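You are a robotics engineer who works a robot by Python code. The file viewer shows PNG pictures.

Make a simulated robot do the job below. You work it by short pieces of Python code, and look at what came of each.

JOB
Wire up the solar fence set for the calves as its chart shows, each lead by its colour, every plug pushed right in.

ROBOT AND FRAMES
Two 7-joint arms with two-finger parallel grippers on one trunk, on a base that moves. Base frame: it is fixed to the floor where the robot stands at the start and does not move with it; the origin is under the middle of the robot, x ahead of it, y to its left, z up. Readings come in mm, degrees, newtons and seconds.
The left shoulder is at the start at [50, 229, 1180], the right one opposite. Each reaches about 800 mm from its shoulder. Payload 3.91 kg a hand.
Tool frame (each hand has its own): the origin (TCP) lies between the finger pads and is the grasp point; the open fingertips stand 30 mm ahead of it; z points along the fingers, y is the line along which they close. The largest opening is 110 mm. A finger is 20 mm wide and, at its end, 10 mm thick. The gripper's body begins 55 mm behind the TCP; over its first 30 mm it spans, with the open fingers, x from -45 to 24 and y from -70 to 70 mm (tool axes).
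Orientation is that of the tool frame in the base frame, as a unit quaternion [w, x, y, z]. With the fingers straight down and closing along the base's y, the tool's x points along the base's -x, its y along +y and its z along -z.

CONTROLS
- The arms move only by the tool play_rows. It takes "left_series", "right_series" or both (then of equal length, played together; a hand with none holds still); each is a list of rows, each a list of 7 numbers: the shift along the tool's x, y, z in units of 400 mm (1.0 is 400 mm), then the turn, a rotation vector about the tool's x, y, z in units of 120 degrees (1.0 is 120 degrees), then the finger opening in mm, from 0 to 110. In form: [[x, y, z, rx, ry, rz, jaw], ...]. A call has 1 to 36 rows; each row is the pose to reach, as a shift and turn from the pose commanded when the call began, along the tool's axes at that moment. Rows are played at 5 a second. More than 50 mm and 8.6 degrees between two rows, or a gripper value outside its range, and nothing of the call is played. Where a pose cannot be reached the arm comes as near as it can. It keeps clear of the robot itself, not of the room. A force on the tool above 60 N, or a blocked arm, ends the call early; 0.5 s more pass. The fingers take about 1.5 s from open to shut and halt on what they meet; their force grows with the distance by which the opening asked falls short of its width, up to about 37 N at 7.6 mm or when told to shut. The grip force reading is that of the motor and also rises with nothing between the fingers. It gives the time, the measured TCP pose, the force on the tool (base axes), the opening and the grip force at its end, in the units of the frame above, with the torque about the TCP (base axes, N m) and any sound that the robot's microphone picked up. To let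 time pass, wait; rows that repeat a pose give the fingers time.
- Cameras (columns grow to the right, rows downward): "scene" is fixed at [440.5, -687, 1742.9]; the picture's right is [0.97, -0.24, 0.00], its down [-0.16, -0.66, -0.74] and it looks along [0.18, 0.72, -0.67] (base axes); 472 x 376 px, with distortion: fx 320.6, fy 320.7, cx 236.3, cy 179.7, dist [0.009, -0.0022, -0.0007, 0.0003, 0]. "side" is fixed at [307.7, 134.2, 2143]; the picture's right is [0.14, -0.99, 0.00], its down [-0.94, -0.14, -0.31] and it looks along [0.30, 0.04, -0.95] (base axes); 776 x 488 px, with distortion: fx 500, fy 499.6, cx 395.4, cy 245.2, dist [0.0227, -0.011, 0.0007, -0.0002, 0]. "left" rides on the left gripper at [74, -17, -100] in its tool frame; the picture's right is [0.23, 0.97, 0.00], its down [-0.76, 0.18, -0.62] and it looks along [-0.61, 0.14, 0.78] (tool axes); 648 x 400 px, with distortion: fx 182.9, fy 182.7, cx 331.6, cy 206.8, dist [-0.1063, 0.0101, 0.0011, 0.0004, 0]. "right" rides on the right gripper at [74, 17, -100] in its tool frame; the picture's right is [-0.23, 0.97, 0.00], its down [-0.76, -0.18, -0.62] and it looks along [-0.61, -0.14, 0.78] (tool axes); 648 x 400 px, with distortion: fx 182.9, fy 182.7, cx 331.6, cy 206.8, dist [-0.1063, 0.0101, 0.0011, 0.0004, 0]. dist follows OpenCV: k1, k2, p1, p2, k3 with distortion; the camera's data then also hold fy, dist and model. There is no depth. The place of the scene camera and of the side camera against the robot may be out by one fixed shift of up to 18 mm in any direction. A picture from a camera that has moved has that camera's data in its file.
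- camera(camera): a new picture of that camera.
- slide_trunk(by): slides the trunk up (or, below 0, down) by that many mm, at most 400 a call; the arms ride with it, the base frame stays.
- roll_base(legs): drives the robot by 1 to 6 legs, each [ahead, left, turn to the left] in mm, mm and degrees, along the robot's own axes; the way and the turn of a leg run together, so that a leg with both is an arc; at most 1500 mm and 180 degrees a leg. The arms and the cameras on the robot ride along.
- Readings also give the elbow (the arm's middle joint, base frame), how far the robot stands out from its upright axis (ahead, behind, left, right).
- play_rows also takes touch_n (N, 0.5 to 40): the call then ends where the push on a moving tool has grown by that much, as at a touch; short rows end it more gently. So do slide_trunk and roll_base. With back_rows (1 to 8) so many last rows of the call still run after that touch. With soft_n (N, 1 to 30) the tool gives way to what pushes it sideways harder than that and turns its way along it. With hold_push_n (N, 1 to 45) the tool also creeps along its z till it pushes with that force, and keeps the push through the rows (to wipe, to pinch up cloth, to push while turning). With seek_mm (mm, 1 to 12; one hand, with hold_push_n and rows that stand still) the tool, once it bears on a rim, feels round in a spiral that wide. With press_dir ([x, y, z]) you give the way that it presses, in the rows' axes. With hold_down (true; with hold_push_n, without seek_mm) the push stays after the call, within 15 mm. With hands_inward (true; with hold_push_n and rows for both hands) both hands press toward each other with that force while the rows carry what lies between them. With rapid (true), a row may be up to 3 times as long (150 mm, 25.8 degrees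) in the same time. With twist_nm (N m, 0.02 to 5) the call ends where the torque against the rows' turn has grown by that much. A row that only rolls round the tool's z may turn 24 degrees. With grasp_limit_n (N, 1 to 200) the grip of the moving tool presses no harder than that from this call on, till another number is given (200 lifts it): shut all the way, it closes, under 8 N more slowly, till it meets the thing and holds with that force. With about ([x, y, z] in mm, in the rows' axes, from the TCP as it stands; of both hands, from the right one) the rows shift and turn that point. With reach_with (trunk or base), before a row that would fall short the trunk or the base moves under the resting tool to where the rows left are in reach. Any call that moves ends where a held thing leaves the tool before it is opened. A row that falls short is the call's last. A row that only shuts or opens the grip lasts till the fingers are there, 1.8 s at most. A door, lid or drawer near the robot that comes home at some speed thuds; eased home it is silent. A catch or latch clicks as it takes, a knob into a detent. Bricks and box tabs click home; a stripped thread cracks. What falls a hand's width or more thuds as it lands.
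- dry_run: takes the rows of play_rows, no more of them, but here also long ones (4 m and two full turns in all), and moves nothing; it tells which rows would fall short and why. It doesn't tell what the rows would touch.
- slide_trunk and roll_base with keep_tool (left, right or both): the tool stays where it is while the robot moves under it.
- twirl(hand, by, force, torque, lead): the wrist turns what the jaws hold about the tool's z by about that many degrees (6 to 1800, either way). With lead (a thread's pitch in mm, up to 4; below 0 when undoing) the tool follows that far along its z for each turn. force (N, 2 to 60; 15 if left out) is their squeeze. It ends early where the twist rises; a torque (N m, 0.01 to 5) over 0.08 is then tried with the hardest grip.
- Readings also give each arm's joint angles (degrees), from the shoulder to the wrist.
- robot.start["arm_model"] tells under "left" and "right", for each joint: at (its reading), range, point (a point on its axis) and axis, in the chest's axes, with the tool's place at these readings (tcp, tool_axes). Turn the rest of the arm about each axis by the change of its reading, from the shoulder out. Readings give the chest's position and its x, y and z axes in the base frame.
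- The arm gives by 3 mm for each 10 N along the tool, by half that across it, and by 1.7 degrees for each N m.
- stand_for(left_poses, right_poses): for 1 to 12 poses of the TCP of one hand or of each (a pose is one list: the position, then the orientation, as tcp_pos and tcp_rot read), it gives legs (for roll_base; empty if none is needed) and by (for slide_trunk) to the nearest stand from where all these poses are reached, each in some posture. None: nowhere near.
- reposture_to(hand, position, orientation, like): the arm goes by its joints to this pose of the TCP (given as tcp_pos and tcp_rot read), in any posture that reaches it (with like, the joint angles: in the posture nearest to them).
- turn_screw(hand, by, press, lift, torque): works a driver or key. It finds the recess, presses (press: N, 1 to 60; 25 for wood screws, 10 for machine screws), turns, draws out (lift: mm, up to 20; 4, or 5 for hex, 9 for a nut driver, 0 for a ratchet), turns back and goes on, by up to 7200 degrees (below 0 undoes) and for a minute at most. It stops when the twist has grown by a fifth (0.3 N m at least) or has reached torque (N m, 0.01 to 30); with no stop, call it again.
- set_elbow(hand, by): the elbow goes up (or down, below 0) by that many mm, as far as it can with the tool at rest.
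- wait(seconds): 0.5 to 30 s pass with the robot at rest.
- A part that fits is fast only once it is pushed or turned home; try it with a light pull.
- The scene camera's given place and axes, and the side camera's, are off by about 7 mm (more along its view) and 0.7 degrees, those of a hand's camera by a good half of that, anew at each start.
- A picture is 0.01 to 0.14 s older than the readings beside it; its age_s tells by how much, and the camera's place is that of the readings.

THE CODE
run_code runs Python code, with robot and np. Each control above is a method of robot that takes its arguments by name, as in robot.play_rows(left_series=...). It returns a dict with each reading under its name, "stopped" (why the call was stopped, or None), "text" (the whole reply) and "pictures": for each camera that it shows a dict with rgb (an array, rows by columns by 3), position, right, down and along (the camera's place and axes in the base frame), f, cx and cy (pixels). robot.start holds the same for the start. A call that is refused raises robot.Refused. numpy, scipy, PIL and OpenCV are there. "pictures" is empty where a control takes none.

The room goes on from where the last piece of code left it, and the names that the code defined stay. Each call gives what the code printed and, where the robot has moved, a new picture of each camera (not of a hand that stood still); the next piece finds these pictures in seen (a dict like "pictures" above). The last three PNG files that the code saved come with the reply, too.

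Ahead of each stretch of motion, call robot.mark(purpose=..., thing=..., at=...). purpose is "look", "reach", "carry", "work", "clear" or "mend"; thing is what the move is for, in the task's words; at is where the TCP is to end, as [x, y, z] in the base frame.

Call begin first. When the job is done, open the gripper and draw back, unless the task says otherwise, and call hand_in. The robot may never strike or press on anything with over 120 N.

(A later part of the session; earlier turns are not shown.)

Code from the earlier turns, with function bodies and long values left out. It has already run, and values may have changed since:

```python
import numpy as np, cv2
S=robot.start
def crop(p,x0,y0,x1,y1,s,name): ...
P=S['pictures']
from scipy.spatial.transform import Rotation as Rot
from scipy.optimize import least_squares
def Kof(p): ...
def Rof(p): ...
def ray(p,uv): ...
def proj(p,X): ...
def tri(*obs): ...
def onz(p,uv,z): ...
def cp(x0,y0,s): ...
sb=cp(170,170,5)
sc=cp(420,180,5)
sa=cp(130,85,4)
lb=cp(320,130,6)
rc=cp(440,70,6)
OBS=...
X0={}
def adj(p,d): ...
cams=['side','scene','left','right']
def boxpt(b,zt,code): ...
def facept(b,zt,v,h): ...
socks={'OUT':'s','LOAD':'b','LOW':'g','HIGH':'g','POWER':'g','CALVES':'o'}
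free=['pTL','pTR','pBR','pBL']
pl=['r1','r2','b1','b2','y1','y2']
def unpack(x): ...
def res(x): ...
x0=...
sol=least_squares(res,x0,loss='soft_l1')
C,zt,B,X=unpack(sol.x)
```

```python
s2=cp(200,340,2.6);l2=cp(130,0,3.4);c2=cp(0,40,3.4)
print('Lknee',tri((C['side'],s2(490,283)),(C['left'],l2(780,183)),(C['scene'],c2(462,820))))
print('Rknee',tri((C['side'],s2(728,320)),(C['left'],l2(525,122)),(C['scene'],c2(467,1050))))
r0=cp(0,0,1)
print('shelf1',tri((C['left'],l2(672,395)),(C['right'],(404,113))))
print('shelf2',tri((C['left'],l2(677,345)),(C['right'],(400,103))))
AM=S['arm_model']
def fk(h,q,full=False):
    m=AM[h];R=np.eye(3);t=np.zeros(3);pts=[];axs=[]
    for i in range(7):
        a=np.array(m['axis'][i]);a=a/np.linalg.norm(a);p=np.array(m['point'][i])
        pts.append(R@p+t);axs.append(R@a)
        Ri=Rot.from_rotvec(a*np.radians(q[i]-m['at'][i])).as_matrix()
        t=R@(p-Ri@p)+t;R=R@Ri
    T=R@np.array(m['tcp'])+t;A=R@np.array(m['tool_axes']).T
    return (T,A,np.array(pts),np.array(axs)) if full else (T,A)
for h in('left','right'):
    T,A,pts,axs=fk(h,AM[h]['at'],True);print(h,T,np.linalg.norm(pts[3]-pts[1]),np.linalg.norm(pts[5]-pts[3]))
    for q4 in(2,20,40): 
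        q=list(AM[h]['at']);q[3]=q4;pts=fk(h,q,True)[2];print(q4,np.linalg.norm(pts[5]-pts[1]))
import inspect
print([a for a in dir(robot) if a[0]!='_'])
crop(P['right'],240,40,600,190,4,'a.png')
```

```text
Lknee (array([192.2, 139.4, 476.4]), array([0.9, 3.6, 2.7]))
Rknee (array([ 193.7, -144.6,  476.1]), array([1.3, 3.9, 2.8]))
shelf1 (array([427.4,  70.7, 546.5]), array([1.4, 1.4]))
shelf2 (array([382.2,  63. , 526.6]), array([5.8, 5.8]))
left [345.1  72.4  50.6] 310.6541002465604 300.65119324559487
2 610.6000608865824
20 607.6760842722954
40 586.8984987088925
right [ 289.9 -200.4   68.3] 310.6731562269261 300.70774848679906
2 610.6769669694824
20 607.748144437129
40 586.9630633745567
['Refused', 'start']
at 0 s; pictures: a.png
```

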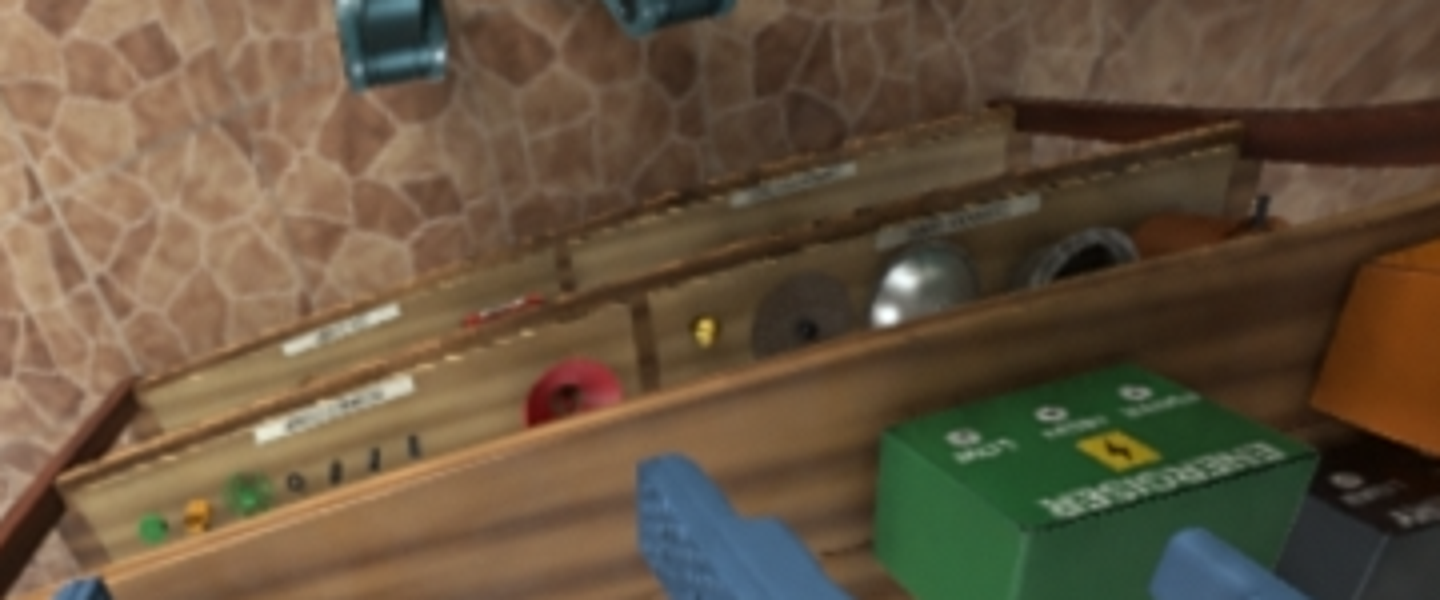

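```python
import pickle
from scipy.spatial.transform import Slerp
ST={'r':S}
LOG=[]   # hand camera pictures with the hand's pose
def upd(r):
    if 'left_tcp_pos' in r: ST['r']=r
    return r
def q2R(q): return Rot.from_quat([q[1],q[2],q[3],q[0]]).as_matrix()
def R2q(R):
    q=Rot.from_matrix(R).as_quat();return [q[3],q[0],q[1],q[2]]
def pose(h,r=None):
    r=r or ST['r'];return np.array(r[h+'_tcp_pos'],float),q2R(r[h+'_tcp_rot'])
def ori(az,tilt=0,roll=0):
    # az: heading of the tool's -x; tilt: fingers lean forward along that heading
    R0=np.diag([-1.,1,-1])
    return Rot.from_euler('z',az,degrees=True).as_matrix()@Rot.from_euler('x',roll,degrees=True).as_matrix()@Rot.from_euler('y',-tilt,degrees=True).as_matrix()@R0
def unori(R):
    M=R@np.diag([-1.,1,-1]);a=Rot.from_matrix(M).as_euler('ZXY',degrees=True);return np.array([a[0],-a[2],a[1]])
def dirv(az): return np.array([np.cos(np.radians(az)),np.sin(np.radians(az)),0.])
def latv(az): return dirv(az+90)
Z=np.array([0,0,1.])
def plan(h,wps,v=42,w=7.0,blend=60,ease=3,start=None,n=None):
    # wps: list of (pos,(az,tilt,roll),jaw); az is unwrapped from the present one
    p0,R0=start or pose(h);e0=unori(R0)
    W=[np.r_[p0,e0,ST['jaw'][h]]]+[np.r_[p,(list(e)+[0,0])[:3],j] for p,e,j in wps]
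    W=np.array(W,float)
    if abs(W[1,3]-W[0,3])>270: W[0,3]+=360*np.sign(W[1,3]-W[0,3])
    L=lambda a,b:max(np.linalg.norm(b[:3]-a[:3])/v,np.linalg.norm(b[3:6]-a[3:6])/w,1e-6)
    D=[W[0]]
    for i in range(1,len(W)-1):
        a,b,c=W[i-1],W[i],W[i+1]
        fa=min(.5,blend/max(np.linalg.norm(b[:3]-a[:3]),1));fc=min(.5,blend/max(np.linalg.norm(c[:3]-b[:3]),1))
        s,e=b+(a-b)*fa,b+(c-b)*fc
        for t in np.linspace(0,1,15): D.append((1-t)**2*s+2*t*(1-t)*b+t*t*e)
    D.append(W[-1]);D=np.array(D)
    s=np.r_[0,np.cumsum([L(D[i],D[i+1]) for i in range(len(D)-1)])]
    N=n or max(1,int(np.ceil(s[-1]+min(ease-1,np.sqrt(s[-1]*1.5)))))
    vel=np.minimum(1,np.minimum(np.arange(1,N+1),np.arange(N,0,-1))/ease)
    while not n and s[-1]*vel.max()/vel.sum()>1.05:
        N+=1;vel=np.minimum(1,np.minimum(np.arange(1,N+1),np.arange(N,0,-1))/ease)
    t=np.cumsum(vel)/vel.sum()*s[-1]
    Q=np.array([np.interp(t,s,D[:,k]) for k in range(7)]).T
    return [(q[:3],ori(*q[3:6]),q[6]) for q in Q]
def torows(h,seq,start=None):
    p0,R0=start or pose(h)
    return [[float(x) for x in np.r_[R0.T@(p-p0)/400,Rot.from_matrix(R0.T@R).as_rotvec(degrees=True)/120,np.clip(j,0,110)]] for p,R,j in seq]
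ST['jaw']={'left':110,'right':110}
def brief(r,h='left'):
    p,R=pose(h,r)
    print('t',r.get('time'),'stopped:',r['stopped'],'| tcp',p,'ori',unori(R),'F',r[h+'_ft_force'],'T',r[h+'_wrist_torque'],'gap',r[h+'_finger_gap'],'grip',r[h+'_grip_force'],'q',r[h+'_joint angles'],'elbow',r[h+'_elbow'])
    for l in r['text'].split('\n'):
        if not any(l.startswith(k) for k in('left_','right_','time','chest','trunk travel','robot x','stands out')): print('   >',l)
def play(h,seq,**kw):
    assert len(seq)<=36,len(seq)
    r=upd(robot.play_rows(**{h+'_series':torows(h,seq)},**kw));ST['jaw'][h]=seq[-1][2];brief(r,h);return r
def go(h,wps,v=42,w=7.0,blend=60,ease=3,**kw): return play(h,plan(h,wps,v,w,blend,ease),**kw)
def snap(c='left'):
    r=robot.camera(camera=c);p=r['pictures'][c]
    if c in('left','right'):
        p=dict(p);p['tcp']=pose(c,r if c+'_tcp_pos' in r else None);p['cam']=c;LOG.append(p);print('LOG',len(LOG)-1)
    return p
def mark(p,t,at): robot.mark(purpose=p,thing=t,at=[float(x) for x in at])
bc=np.r_[B['b'][:2],0];gapc=bc-25*dirv(9)
wp=[(np.r_[470,400,1150],(6,0),50),(gapc+Z*1100,(9,0),30),(gapc+Z*1045,(9,0),30)]
seq=plan('left',wp);print(len(seq))
more=[(gapc+Z*950,ori(9),30),(gapc+Z*950+47*dirv(9),ori(9),30)]
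print(robot.dry_run(left_series=torows('left',seq+more))['text'])
```

```text
16
every row is in reach
at 0 s; pictures: scene, side
```

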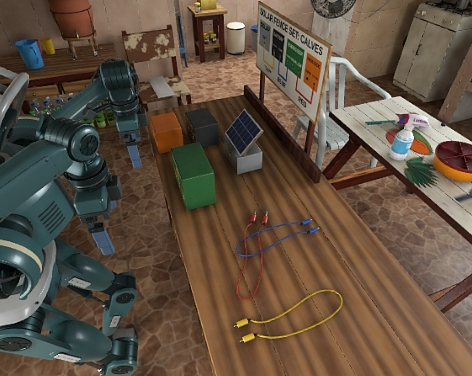

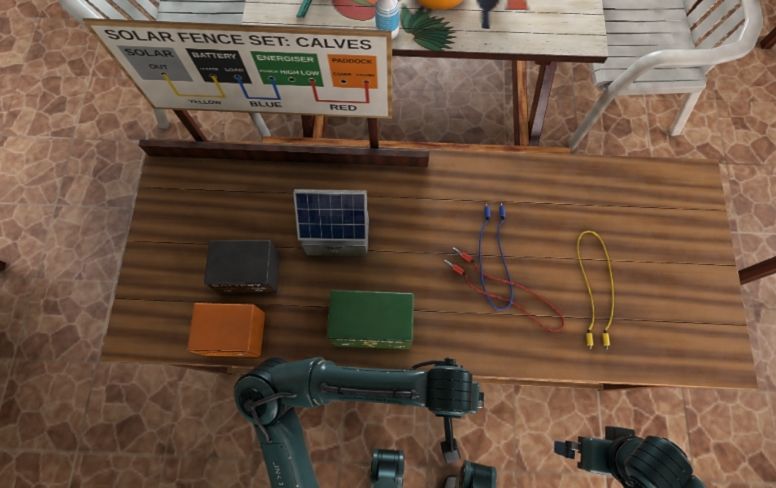

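```python
p=dict(P['left']);p['tcp']=pose('left',S);p['cam']='left';LOG.append(p)
mark('reach','battery',wp[-1][0])
r=play('left',seq)
p=snap();crop(p,200,40,480,260,5,'a.png')
print(p['position'],p['tcp'][1].T@(p['position']-p['tcp'][0]))
```

```text
t 3.8 stopped: None | tcp [ 511.5  554.7 1046.1] ori [ 8.8 -0.1 -0.2] F [0.3, 0.3, -1.2] T [0.0, 0.03, 0.02] gap 30.7 grip 0.0 q [102.2, 60.0, -100.0, 51.2, 94.5, -94.3, -0.4] elbow [219.9, 487.5, 1211.7]
   > left joints allow a turn about the tool's z of: [170.0, -170.0]
LOG 1
[ 441.   526.6 1147.2] [  74.2  -17.3 -100.9]
at 4 s; pictures: scene, left, side, a.png
```

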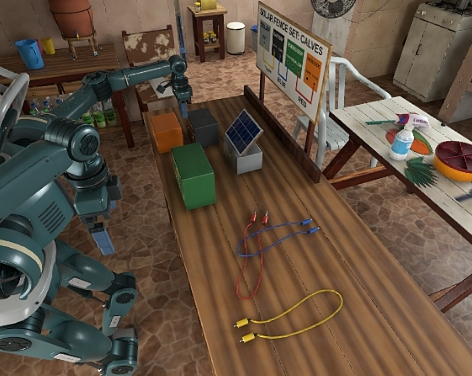

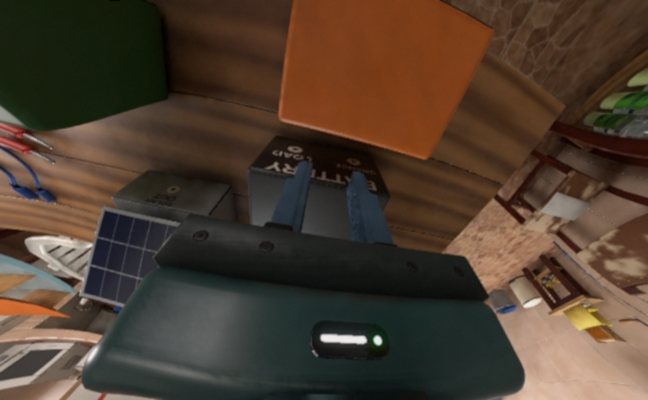

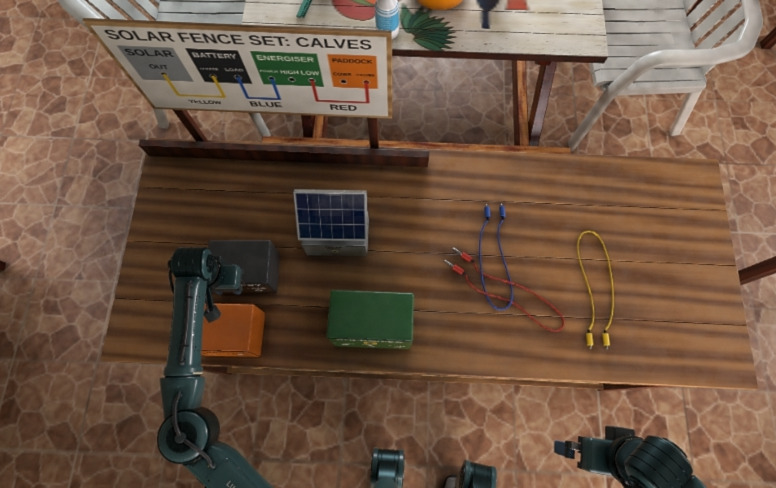

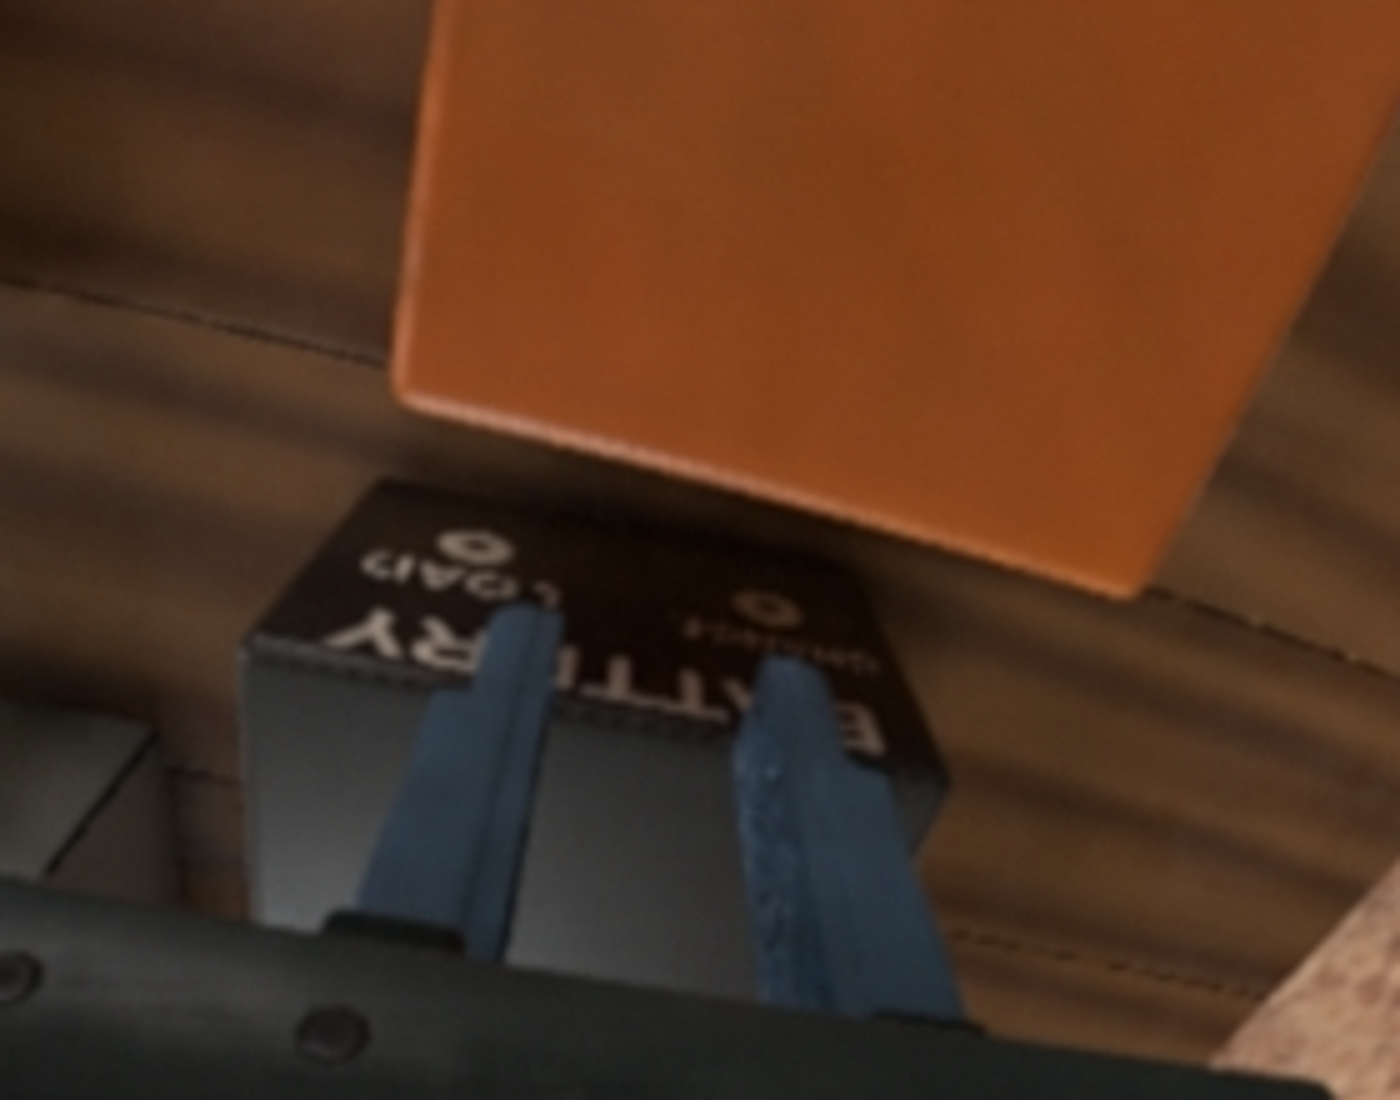

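```python
print(robot.camera(camera='left').keys())
r=robot.dry_run(left_series=[[0,0,0,0,0,0,30]]);print(r['text'])
c1=cp(200,40,5)
for k,uv in dict(oTBR=(395,402),oTBL=(1137,602),bTFR=(243,650),bTFL=(950,775),bBFR=(385,478),LOAD=(476,546)).items():
    print(k,proj(LOG[1],X[k])[0],np.array(c1(*uv)),onz(LOG[1],c1(*uv),X[k][2]),X[k])
T,R=LOG[1]['tcp']
for f in([10,-15.3,30],[10,15.3,30],[-10,15.3,30],[10,-25.3,30],[10,25.3,30]): print(f,(proj(LOG[1],T+R@np.array(f))[0]+.5-[200,40])*5)
crop(LOG[1],280,145,390,235,12,'a.png')
```

```text
dict_keys(['stopped', 'text', 'taken', 'pictures'])
every row is in reach
oTBR [283.7 122.5] [278.5 119.9] [490.4 497.5 984.6] [491.  502.3 984.6]
oTBL [425.  160.3] [426.9 159.9] [472.3 638.4 984.6] [473.4 636.8 984.6]
bTFR [253.6 168.5] [248.1 169.5] [548.8 478.3 983.1] [545.6 483.6 983.1]
bTFL [389.9 195.1] [389.5 194.5] [522.3 627.2 983.1] [522.8 628.  983.1]
bBFR [278.6 135.9] [276.5 135.1] [545.5 480.4 876.8] [545.6 483.6 876.8]
LOAD [298.5 150.4] [294.7 148.7] [539.6 513.5 915.8] [540.1 518.7 915.8]
[10, -15.3, 30] [580.1 628.8]
[10, 15.3, 30] [768.3 667.9]
[-10, 15.3, 30] [734.4 768.1]
[10, -25.3, 30] [516.6 616. ]
[10, 25.3, 30] [827.2 680.6]
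at 4 s; pictures: scene, side, a.png
```

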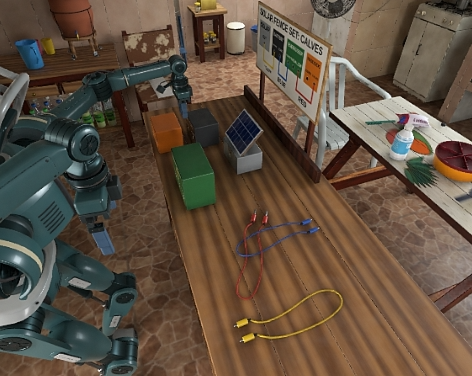

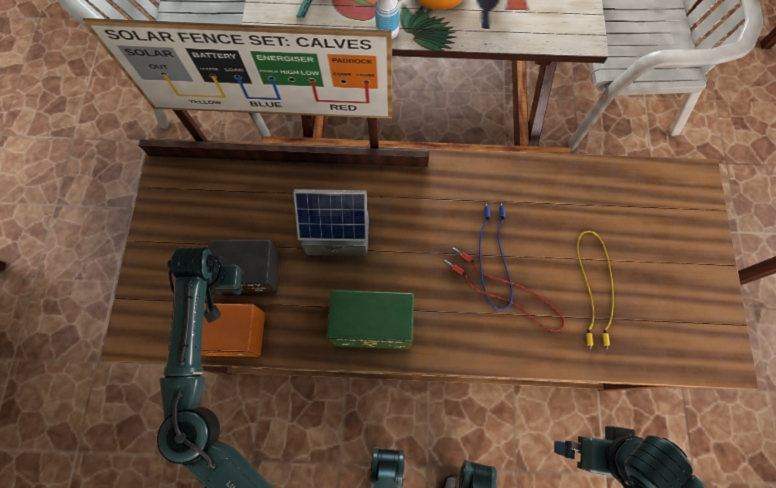

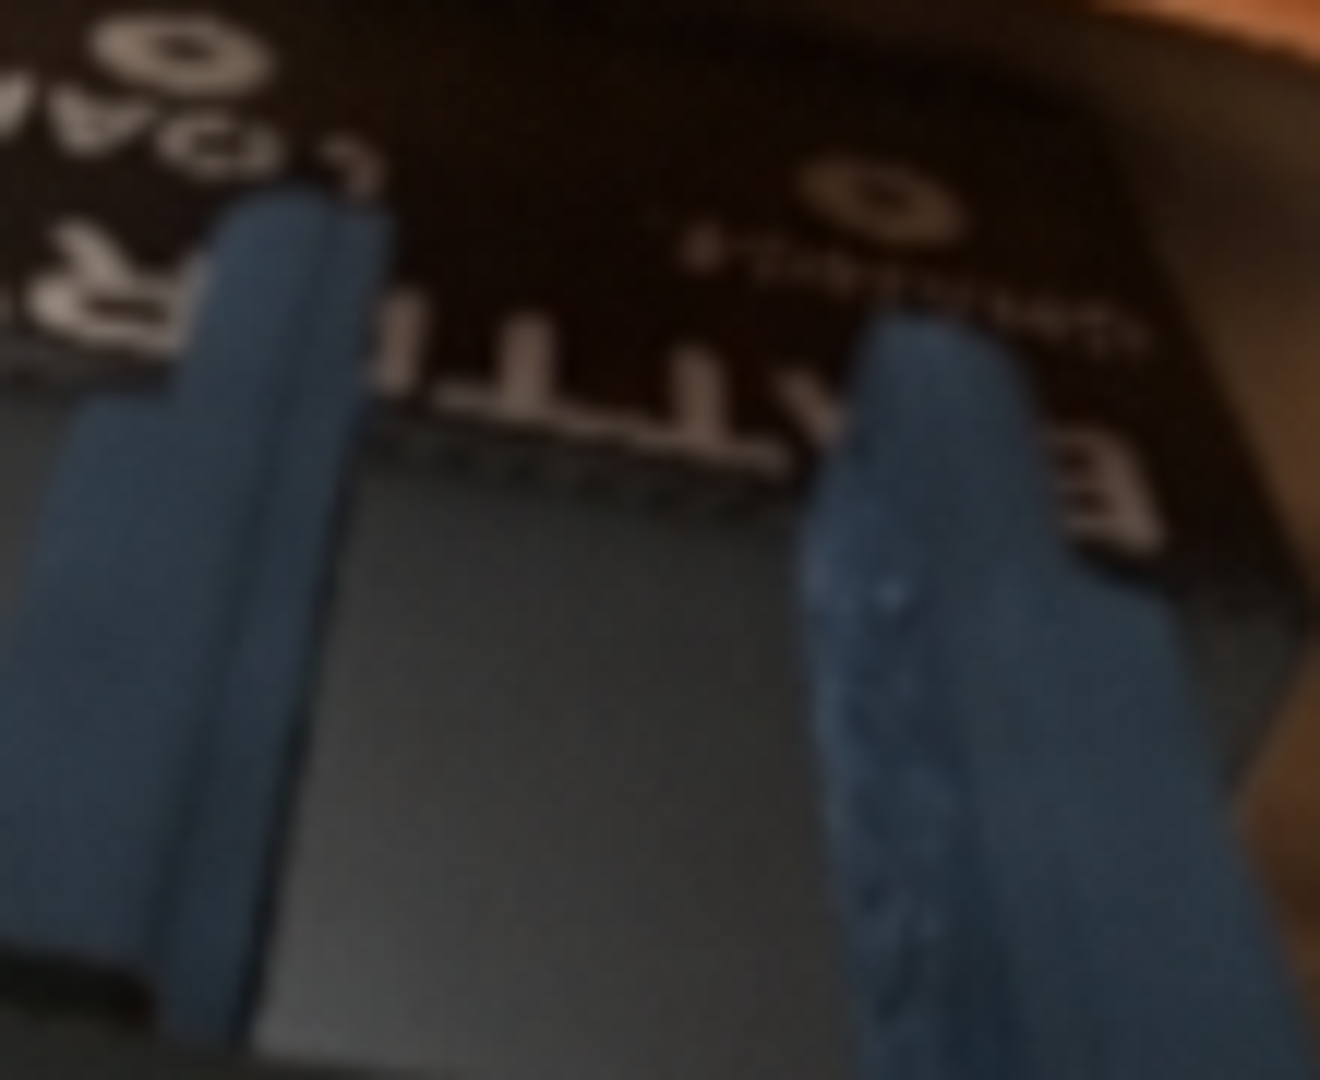

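```python
T0,R0=pose('left',S)
Rm=np.array([[0.2272,0.9738,0.],[-0.7613,0.1777,-0.6236],[-0.6073,0.1417,0.7817]])
Rm_=Rof(P['left'])@R0;print(np.round(Rm_*1000),np.round(Rof(LOG[1])@LOG[1]['tcp'][1]*1000))
U,_,Vt=np.linalg.svd(Rm);Rm=U@Vt;cm=np.array([74,-17.2,-100.])
def tcp_from_cam(p):
    U,_,Vt=np.linalg.svd(Rof(p).T@Rm);R=U@Vt;return np.array(p['position'])-R@cm,R
def snap(c='left'):
    p=dict(robot.camera(camera=c)['pictures'][c])
    if c=='left':
        p['tcp']=tcp_from_cam(p);p['cam']=c;LOG.append(p);print('LOG',len(LOG)-1,p['tcp'][0],unori(p['tcp'][1]))
    return p
for p in LOG: print(p['tcp'][0],tcp_from_cam(p)[0],unori(tcp_from_cam(p)[1]));p['tcp']=tcp_from_cam(p)
e=gapc+Z*952+[1,-1,0]
mark('reach','battery',e)
r=go('left',[(e,(9,0),22)],v=25)
e2=e+47*dirv(9)
mark('work','battery',e2)
r=go('left',[(e2,(9,0),22)],v=5,touch_n=28)
p=snap();crop(p,200,40,480,260,5,'a.png')
```

```text
[[ 224.  975.   -1.]
 [-762.  175. -624.]
 [-607.  141.  782.]] [[ 225.  974.   -1.]
 [-761.  175. -624.]
 [-608.  141.  781.]]
[ 344.8   71.8 1231.3] [ 345.1   71.9 1231.4] [ 0.1 -0.  -0. ]
[ 511.5  554.7 1046.1] [ 511.4  554.4 1047. ] [ 8.7 -0.1 -0.2]
t 5.5 stopped: None | tcp [511.5 548.7 949.7] ori [9.2 0.  0.5] F [0.0, -0.1, 0.3] T [0.0, -0.03, 0.04] gap 21.8 grip 0.0 q [92.0, 60.7, -102.8, 54.0, 97.0, -81.6, 1.8] elbow [217.4, 489.7, 1179.0]
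   > left joints allow a turn about the tool's z of: [170.0, -170.0]
t 8.4 stopped: None | tcp [550.1 559.4 954.3] ori [ 8.9 -0.4 -0.1] F [-19.0, -3.9, 2.1] T [0.17, -0.28, -0.07] gap 21.8 grip 0.0 q [88.3, 45.5, -99.9, 25.3, 99.5, -84.7, -11.4] elbow [280.4, 438.4, 1169.3]
   > left joints allow a turn about the tool's z of: [160.0, -180.0]
LOG 2 [551.4 559.  954.9] [ 9.1 -0.4  0. ]
at 8 s; pictures: scene, left, side, a.png
```

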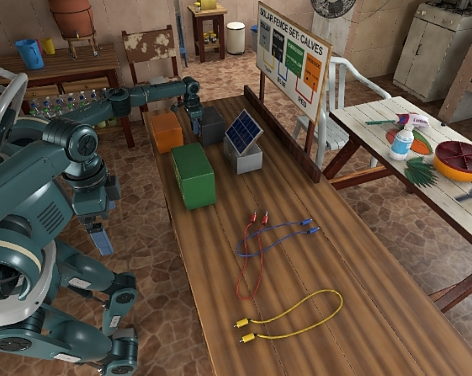

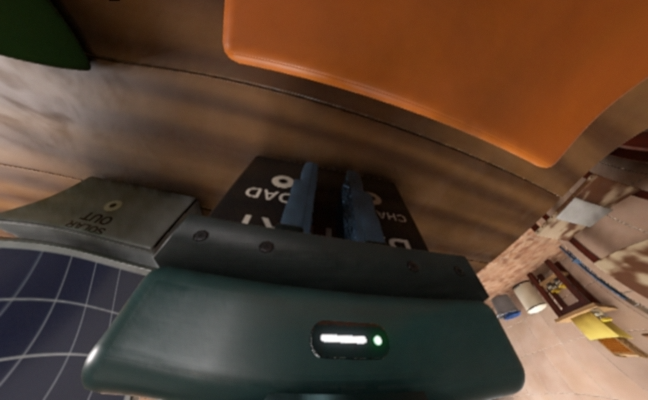

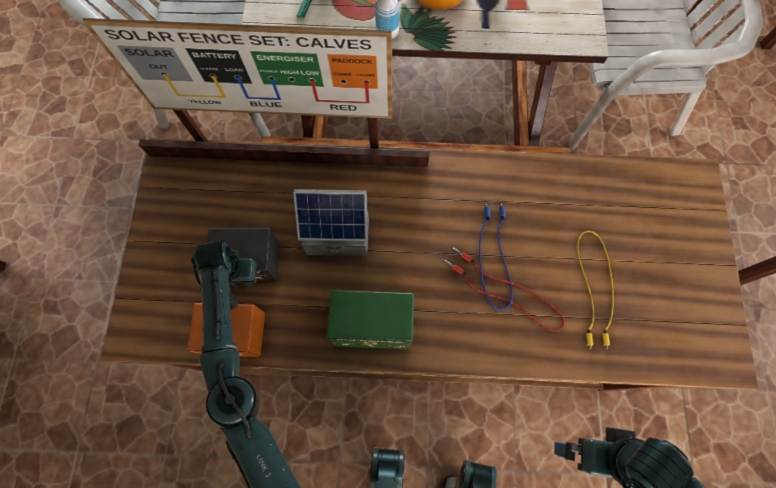

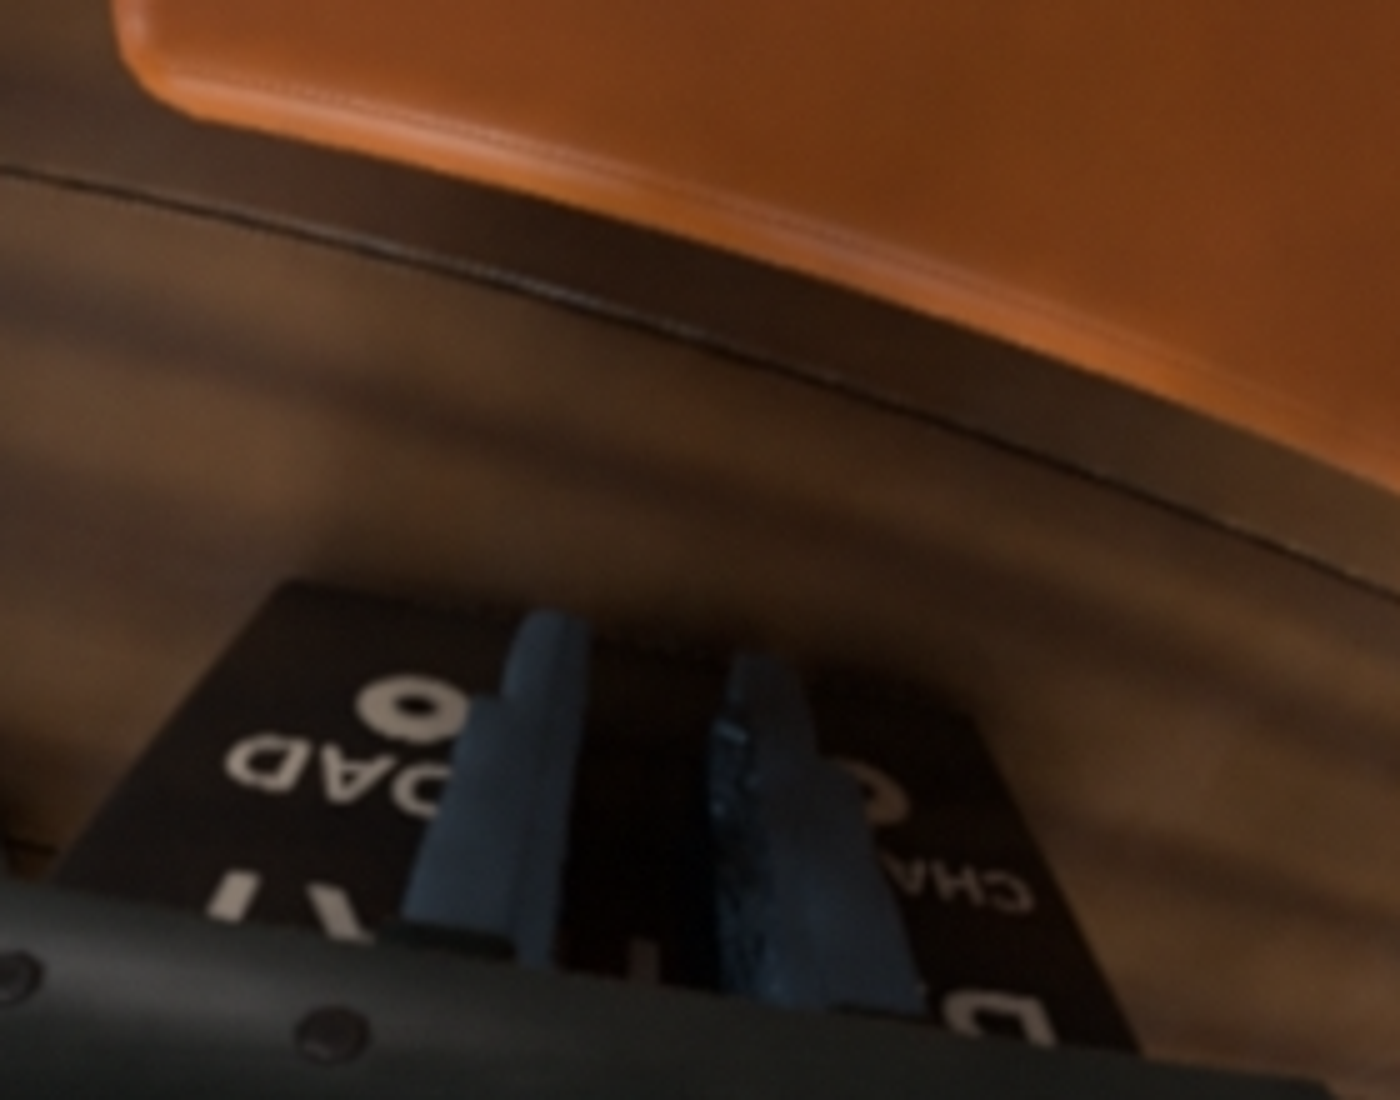

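```python
def uv2xy(u,v): return (u*dirv(6.3)+v*latv(6.3))[:2]
def uvz(u,v,z): return np.r_[uv2xy(u,v),z]
def xy2uv(p): return np.array([p[:2]@dirv(6.3)[:2],p[:2]@latv(6.3)[:2]])
def basepose(): return np.array(ST['r']['robot x, y, heading'],float)
def emu(wps,b):
    # world waypoints for stand b -> the same relative to the present stand
    c=basepose();out=[]
    for p,e,j in wps:
        q=Rot.from_euler('z',c[2]-b[2],degrees=True).apply(np.array(p)-[b[0],b[1],0])+[c[0],c[1],0]
        out.append((q,(e[0]+c[2]-b[2],)+tuple(e[1:]),j))
    return out
def dry(h,wps):
    rows=torows(h,[(np.array(p),ori(*e),j) for p,e,j in wps])
    print(robot.dry_run(**{h+'_series':rows})['text'])
def leg_to(b):
    c=basepose();dth=b[2]-c[2]
    d=Rot.from_euler('z',-(c[2]+dth/2),degrees=True).apply([b[0]-c[0],b[1]-c[1],0])
    return [float(d[0]),float(d[1]),float(dth)]
bR=np.r_[uv2xy(60,-260),6.3]
def tcp_for(P_,az,fw,up): return np.array(P_)-fw*dirv(az)+up*Z
g1=tcp_for(X['r1'],63.3,11,23);g2=tcp_for(X['r2'],63.3,11,23)
low=tcp_for(X['LOW'],6.4,27,23);cal=tcp_for(X['CALVES'],7.5,27,23)
T=pose('left')[0]
pre=[(T-12*dirv(9)+Z*130,(9,0),22)]
hov=g1-45*dirv(63.3)+Z*190
w=[(hov,(63,28),32),(g1,(63,28),32),(g1+Z*120,(63,28),0),(low-100*dirv(6.4)+[0,-80,80],(6.4,28),0),(low-45*dirv(6.4),(6.4,28),0),(low,(6.4,28),0),(low-50*dirv(6.4)+Z*100,(6.4,28),30),(g2+Z*100,(63,28),30),(g2,(63,28),30),(uvz(380,60,1150),(20,28),0),(uvz(350,300,1100),(7,28),0),(cal-45*dirv(7.5),(7.5,28),0),(cal,(7.5,28),0)]
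dry('left',pre+emu(w,bR))
print(bR,leg_to(bR),emu(w,bR)[0])
```

```text
left hand would fall short: row 5, 6 (row 5: joint 4 at its end (1 is at the shoulder); short by 89.0 mm and 14.0 degrees; another posture of the arm reaches the last pose; with reach_with the robot looks for a place from which the rows are in reach)
[  88.2 -251.8    6.3] [74.20738266025066, -256.11045672290305, 6.3] (array([ 584.3,  165. , 1097.8]), (np.float64(56.7), 28), 32)
at 8 s; pictures: scene, side
```

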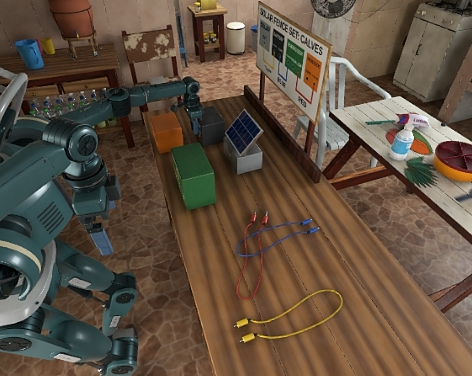

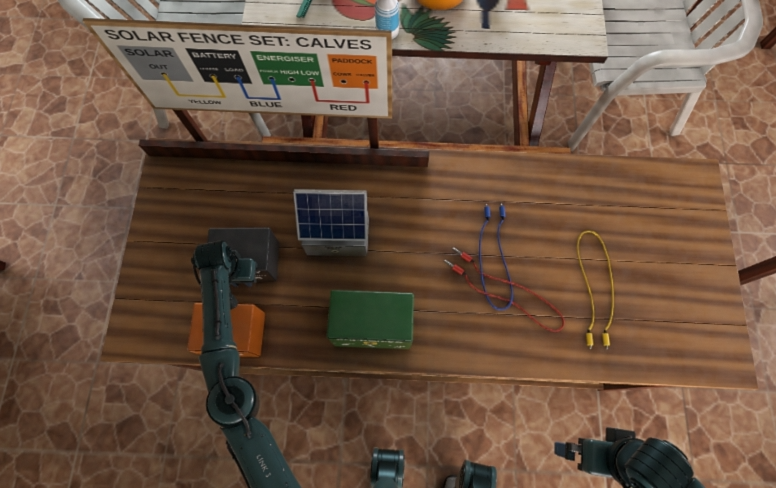

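```python
acc={c:np.mean([robot.camera(camera=c)['pictures'][c]['rgb'].astype(float) for i in range(6)],0).astype(np.uint8) for c in('side','scene')}
crop(acc['side'],470,260,530,320,16,'a.png');crop(acc['scene'],230,220,280,265,20,'b.png')
for q4 in(135,140,144):
    q=list(AM['left']['at']);q[3]=q4;pts=fk('left',q,True)[2];print(q4,np.linalg.norm(pts[5]-pts[1]))
def cablelen(pts): 
    q=np.array([onz(C['side'],sc(*u),zt+2) for u in pts]);return np.linalg.norm(np.diff(q,axis=0),axis=1).sum()
print('blue',cablelen([(340,200),(312,250),(299,320),(303,420),(315,520),(340,595),(375,640),(400,650),(430,642),(455,608),(461,560),(450,500),(420,400),(396,310),(395,250),(415,198)]))
print('red',cablelen([(228,470),(245,515),(290,552),(380,583),(460,610),(550,682),(620,740),(670,757),(705,745),(717,710),(690,655),(620,600),(530,545),(440,510),(340,482),(295,458),(268,408)]))
print('yellow',cablelen([(845,750),(865,700),(866,630),(845,540),(810,440),(790,350),(795,290),(820,263),(850,258),(885,272),(920,330),(950,440),(965,560),(962,670),(950,720),(926,751)]))
```

```text
135 270.5487328900429
140 246.39842620356274
144 226.74162629089304
blue 537.7181246370179
red 596.5499640160979
yellow 577.782221567559
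at 8 s; pictures: a.png, b.png
```

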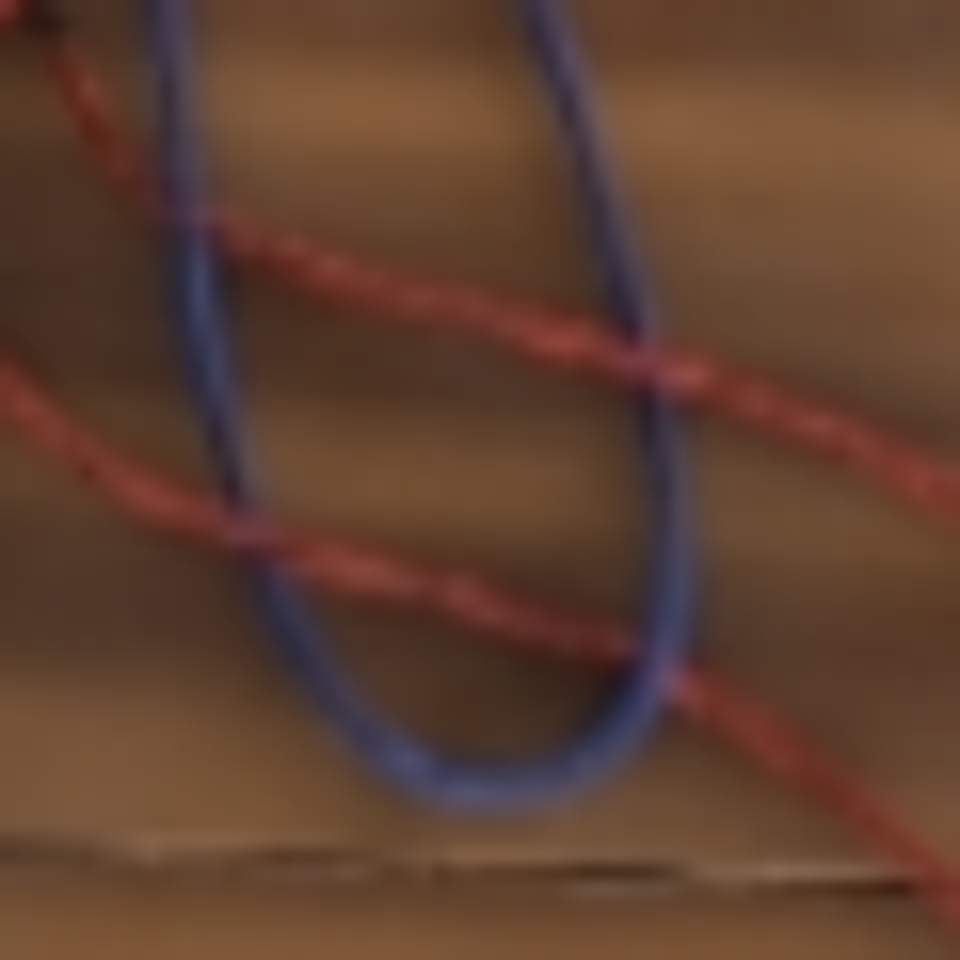

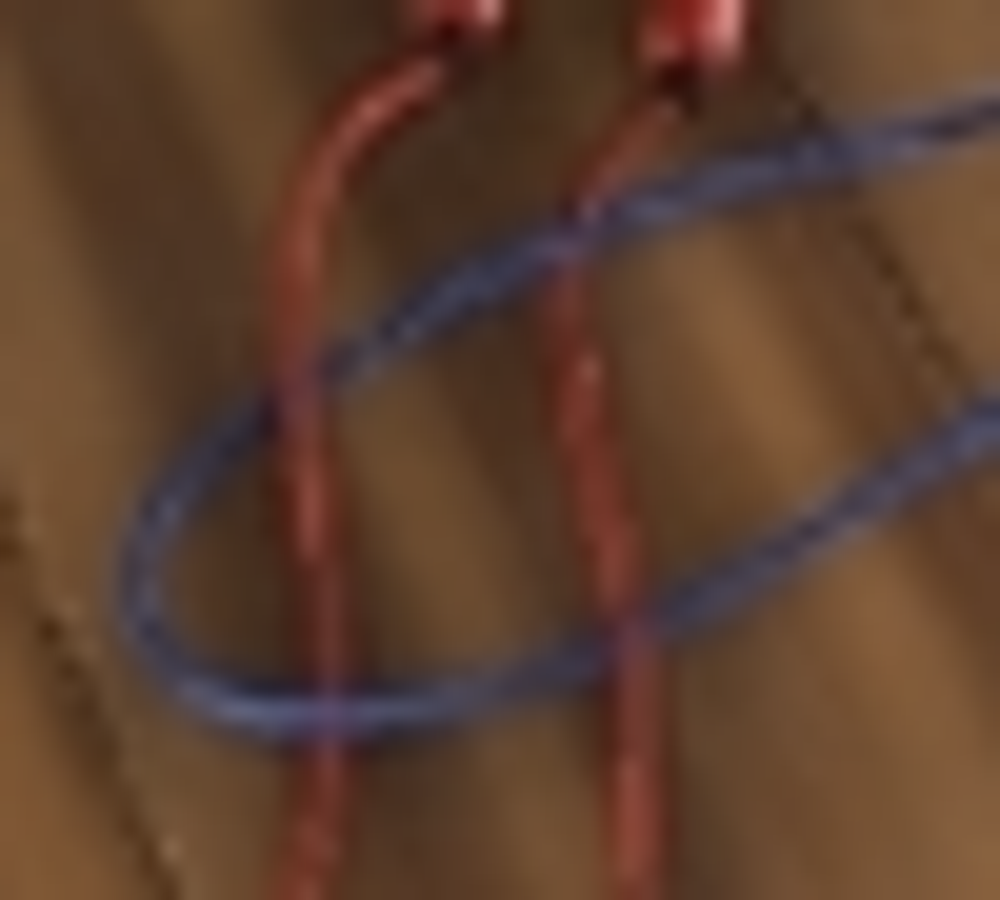

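```python
bB=np.r_[uv2xy(130,-330),6.3]
g1=tcp_for(X['b1'],8,11,23)
pw=tcp_for(X['POWER'],6.4,27,23)
hov=g1-60*dirv(8)+Z*190
w=[(hov,(8,28),30),(g1-25*dirv(8)+Z*50,(8,28),30),(g1,(8,28),30),(g1+Z*80-30*dirv(8),(8,28),0),(uvz(440,-20,1010),(6.4,28),0),(uvz(385,120,980),(6.4,28),0),(pw-40*dirv(6.4)+Z*15,(6.4,28),0),(pw,(6.4,28),0),(pw-30*dirv(6.4)+Z*150,(6.4,20),30),(uvz(740,-100,1050),(-30,10),30),(uvz(760,-100,910),(-30,10),30)]
dry('left',pre+emu(w,bB))
print(bB,leg_to(bB),emu(w,bB)[0])
```

```text
left hand would fall short: row 6, 7 (row 6: joint 4 at its end (1 is at the shoulder); short by 44.0 mm and 0.0 degrees; another posture of the arm reaches the last pose; with reach_with the robot looks for a place from which the rows are in reach)
[ 165.4 -313.7    6.3] [147.94813207565954, -322.15818095056943, 6.3] (array([ 640.3,  200.5, 1097.8]), (np.float64(1.7000000000000002), 28), 30)
at 8 s; pictures: scene, side
```

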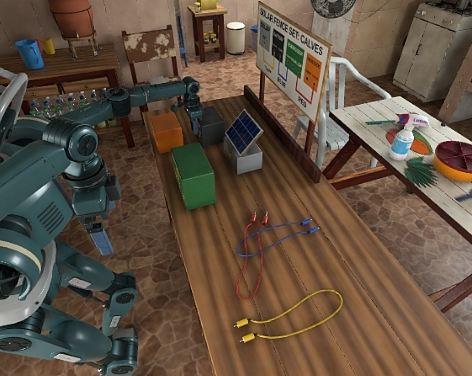

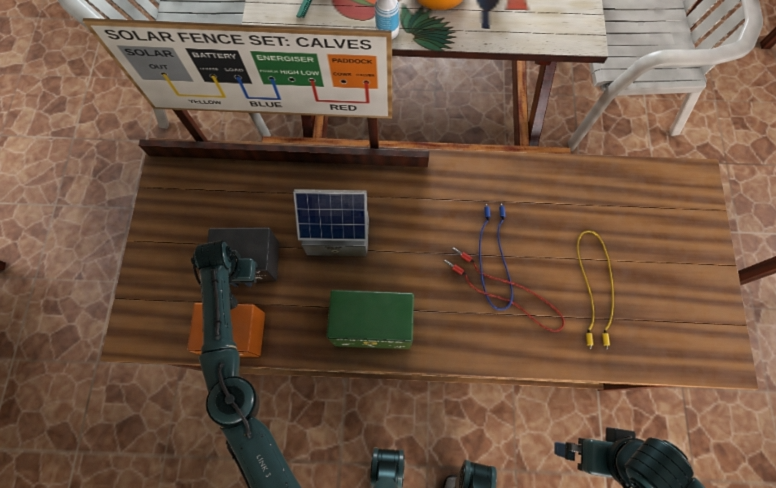

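```python
w=[(hov,(8,28),30),(g1-25*dirv(8)+Z*50,(8,28),30),(g1,(8,28),30),(g1+Z*80-30*dirv(8),(8,28),0),(uvz(520,-30,1020),(6.4,10),0),(uvz(420,50,1020),(6.4,5),0),(uvz(395,140,1005),(6.4,16),0),(pw-45*dirv(6.4)+Z*25,(6.4,28),0),(pw,(6.4,28),0),(pw-30*dirv(6.4)+Z*150,(6.4,20),30),(uvz(740,-100,1050),(-30,10),30),(uvz(760,-100,910),(-30,10),30)]
dry('left',pre+emu(w,bB))
h0=emu(w,bB)[0]
T=pose('left')[0]
wp=[(T-14*dirv(9)+Z*8,(9,0),22),(T-18*dirv(9)+Z*150,(9,0),24),(np.r_[560,330,1125],(5,15),30),h0]
seq=plan('left',wp);print(len(seq))
for p,R,j in seq: print(p,unori(R))
print(robot.dry_run(left_series=torows('left',seq))['text'])
```

```text
every row is in reach
15
[540.5 557.9 962.6] [ 9.  -0.1 -0. ]
[536.3 557.2 988.7] [ 9. -0. -0.]
[ 534.4  556.9 1028.4] [ 9. -0.  0.]
[ 533.7  553.9 1067.9] [9.  0.2 0. ]
[ 535.6  531.4 1099.3] [8.6 1.7 0. ]
[ 540.   493.8 1110. ] [7.9 4.2 0. ]
[ 544.8  454.5 1113.6] [7.2 6.8 0. ]
[ 549.6  415.2 1117.2] [6.5 9.4 0. ]
[ 554.7  375.9 1120.6] [ 5.8 12.   0. ]
[ 564.3  337.4 1121.2] [ 5.  14.9  0. ]
[ 579.3  300.8 1118.1] [ 4.2 18.   0. ]
[ 599.1  267.  1111.8] [ 3.4 21.3  0. ]
[ 619.7  233.7 1104.8] [ 2.5 24.7  0. ]
[ 633.4  211.5 1100.1] [ 2.  26.9  0. ]
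[ 640.3  200.5 1097.8] [ 1.7 28.   0. ]
every row is in reach
at 8 s; pictures: scene, side
```

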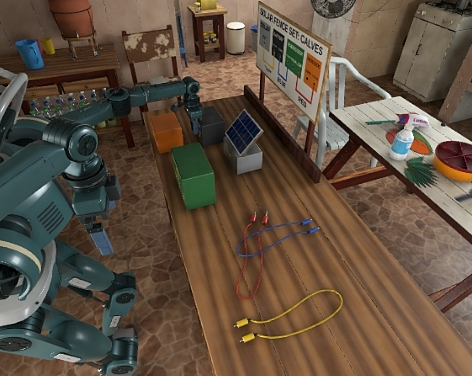

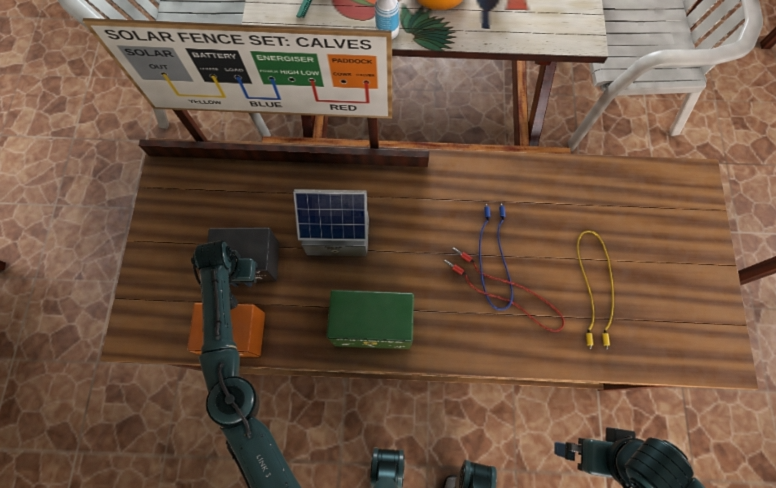

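```python
CMD={'left':(np.array([553.9,557.6,953.2]),ori(9,.1,-.3)),'right':pose('right',S)}
def play(h,seq,**kw):
    assert len(seq)<=36,len(seq)
    r=upd(robot.play_rows(**{h+'_series':torows(h,seq,CMD[h])},**kw));ST['jaw'][h]=seq[-1][2]
    CMD[h]=pose(h) if (r['stopped'] or 'hold_push_n' in kw or 'soft_n' in kw) else (seq[-1][0],seq[-1][1])
    brief(r,h);return r
def go(h,wps,v=42,w=7.0,blend=60,ease=3,**kw): return play(h,plan(h,wps,v,w,blend,ease,start=CMD[h]),**kw)
def roll(b):
    c=basepose();r=upd(robot.roll_base(legs=[leg_to(b)]));d=basepose()
    Rz=Rot.from_euler('z',d[2]-c[2],degrees=True).as_matrix()
    for h in CMD: CMD[h]=(Rz@(CMD[h][0]-[c[0],c[1],0])+[d[0],d[1],0],Rz@CMD[h][1])
    brief(r);print('base',d,xy2uv(d),'chest',r['chest position'],'CMD',CMD['left'][0],unori(CMD['left'][1]));return r
mark('clear','battery',wp[1][0])
seq=plan('left',wp,start=CMD['left'])
mark('reach','blue lead',hov)
r=play('left',seq)
p=snap()
r=roll(bB)
p=snap();crop(p,200,40,480,260,5,'a.png')
```

```text
t 11.9 stopped: None | tcp [ 641.3  201.3 1096.9] ori [ 1.8 27.8  0.1] F [-0.1, 0.4, -0.6] T [0.03, -0.04, 0.01] gap 30.0 grip 0.0 q [105.0, 32.7, -99.5, 74.6, 82.8, -72.0, 45.5] elbow [313.3, 377.4, 1248.6]
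   > left joints allow a turn about the tool's z of: [210.0, -130.0]
LOG 3 [ 642.   201.3 1096.4] [ 1.6 27.8  0.1]
t 15.4 stopped: None | tcp [ 778.7  -39.4 1096.5] ori [ 8.7 27.9  0.1] F [-0.8, -0.4, 0.5] T [-0.02, 0.02, 0.0] gap 30.0 grip 0.1 q [104.9, 32.7, -99.5, 74.5, 82.8, -71.9, 45.4] elbow [432.8, 100.5, 1246.5]
base [ 162.4 -318.5    7. ] [ 126.5 -334.4] chest [166.4, -315.1, 1182.2] CMD [ 773.3  -41.3 1097.8] [ 8.7 28.   0. ]
LOG 4 [ 779.4  -38.8 1095.5] [ 8.5 27.9  0.1]
at 15 s; pictures: scene, right, left, side, a.png
```

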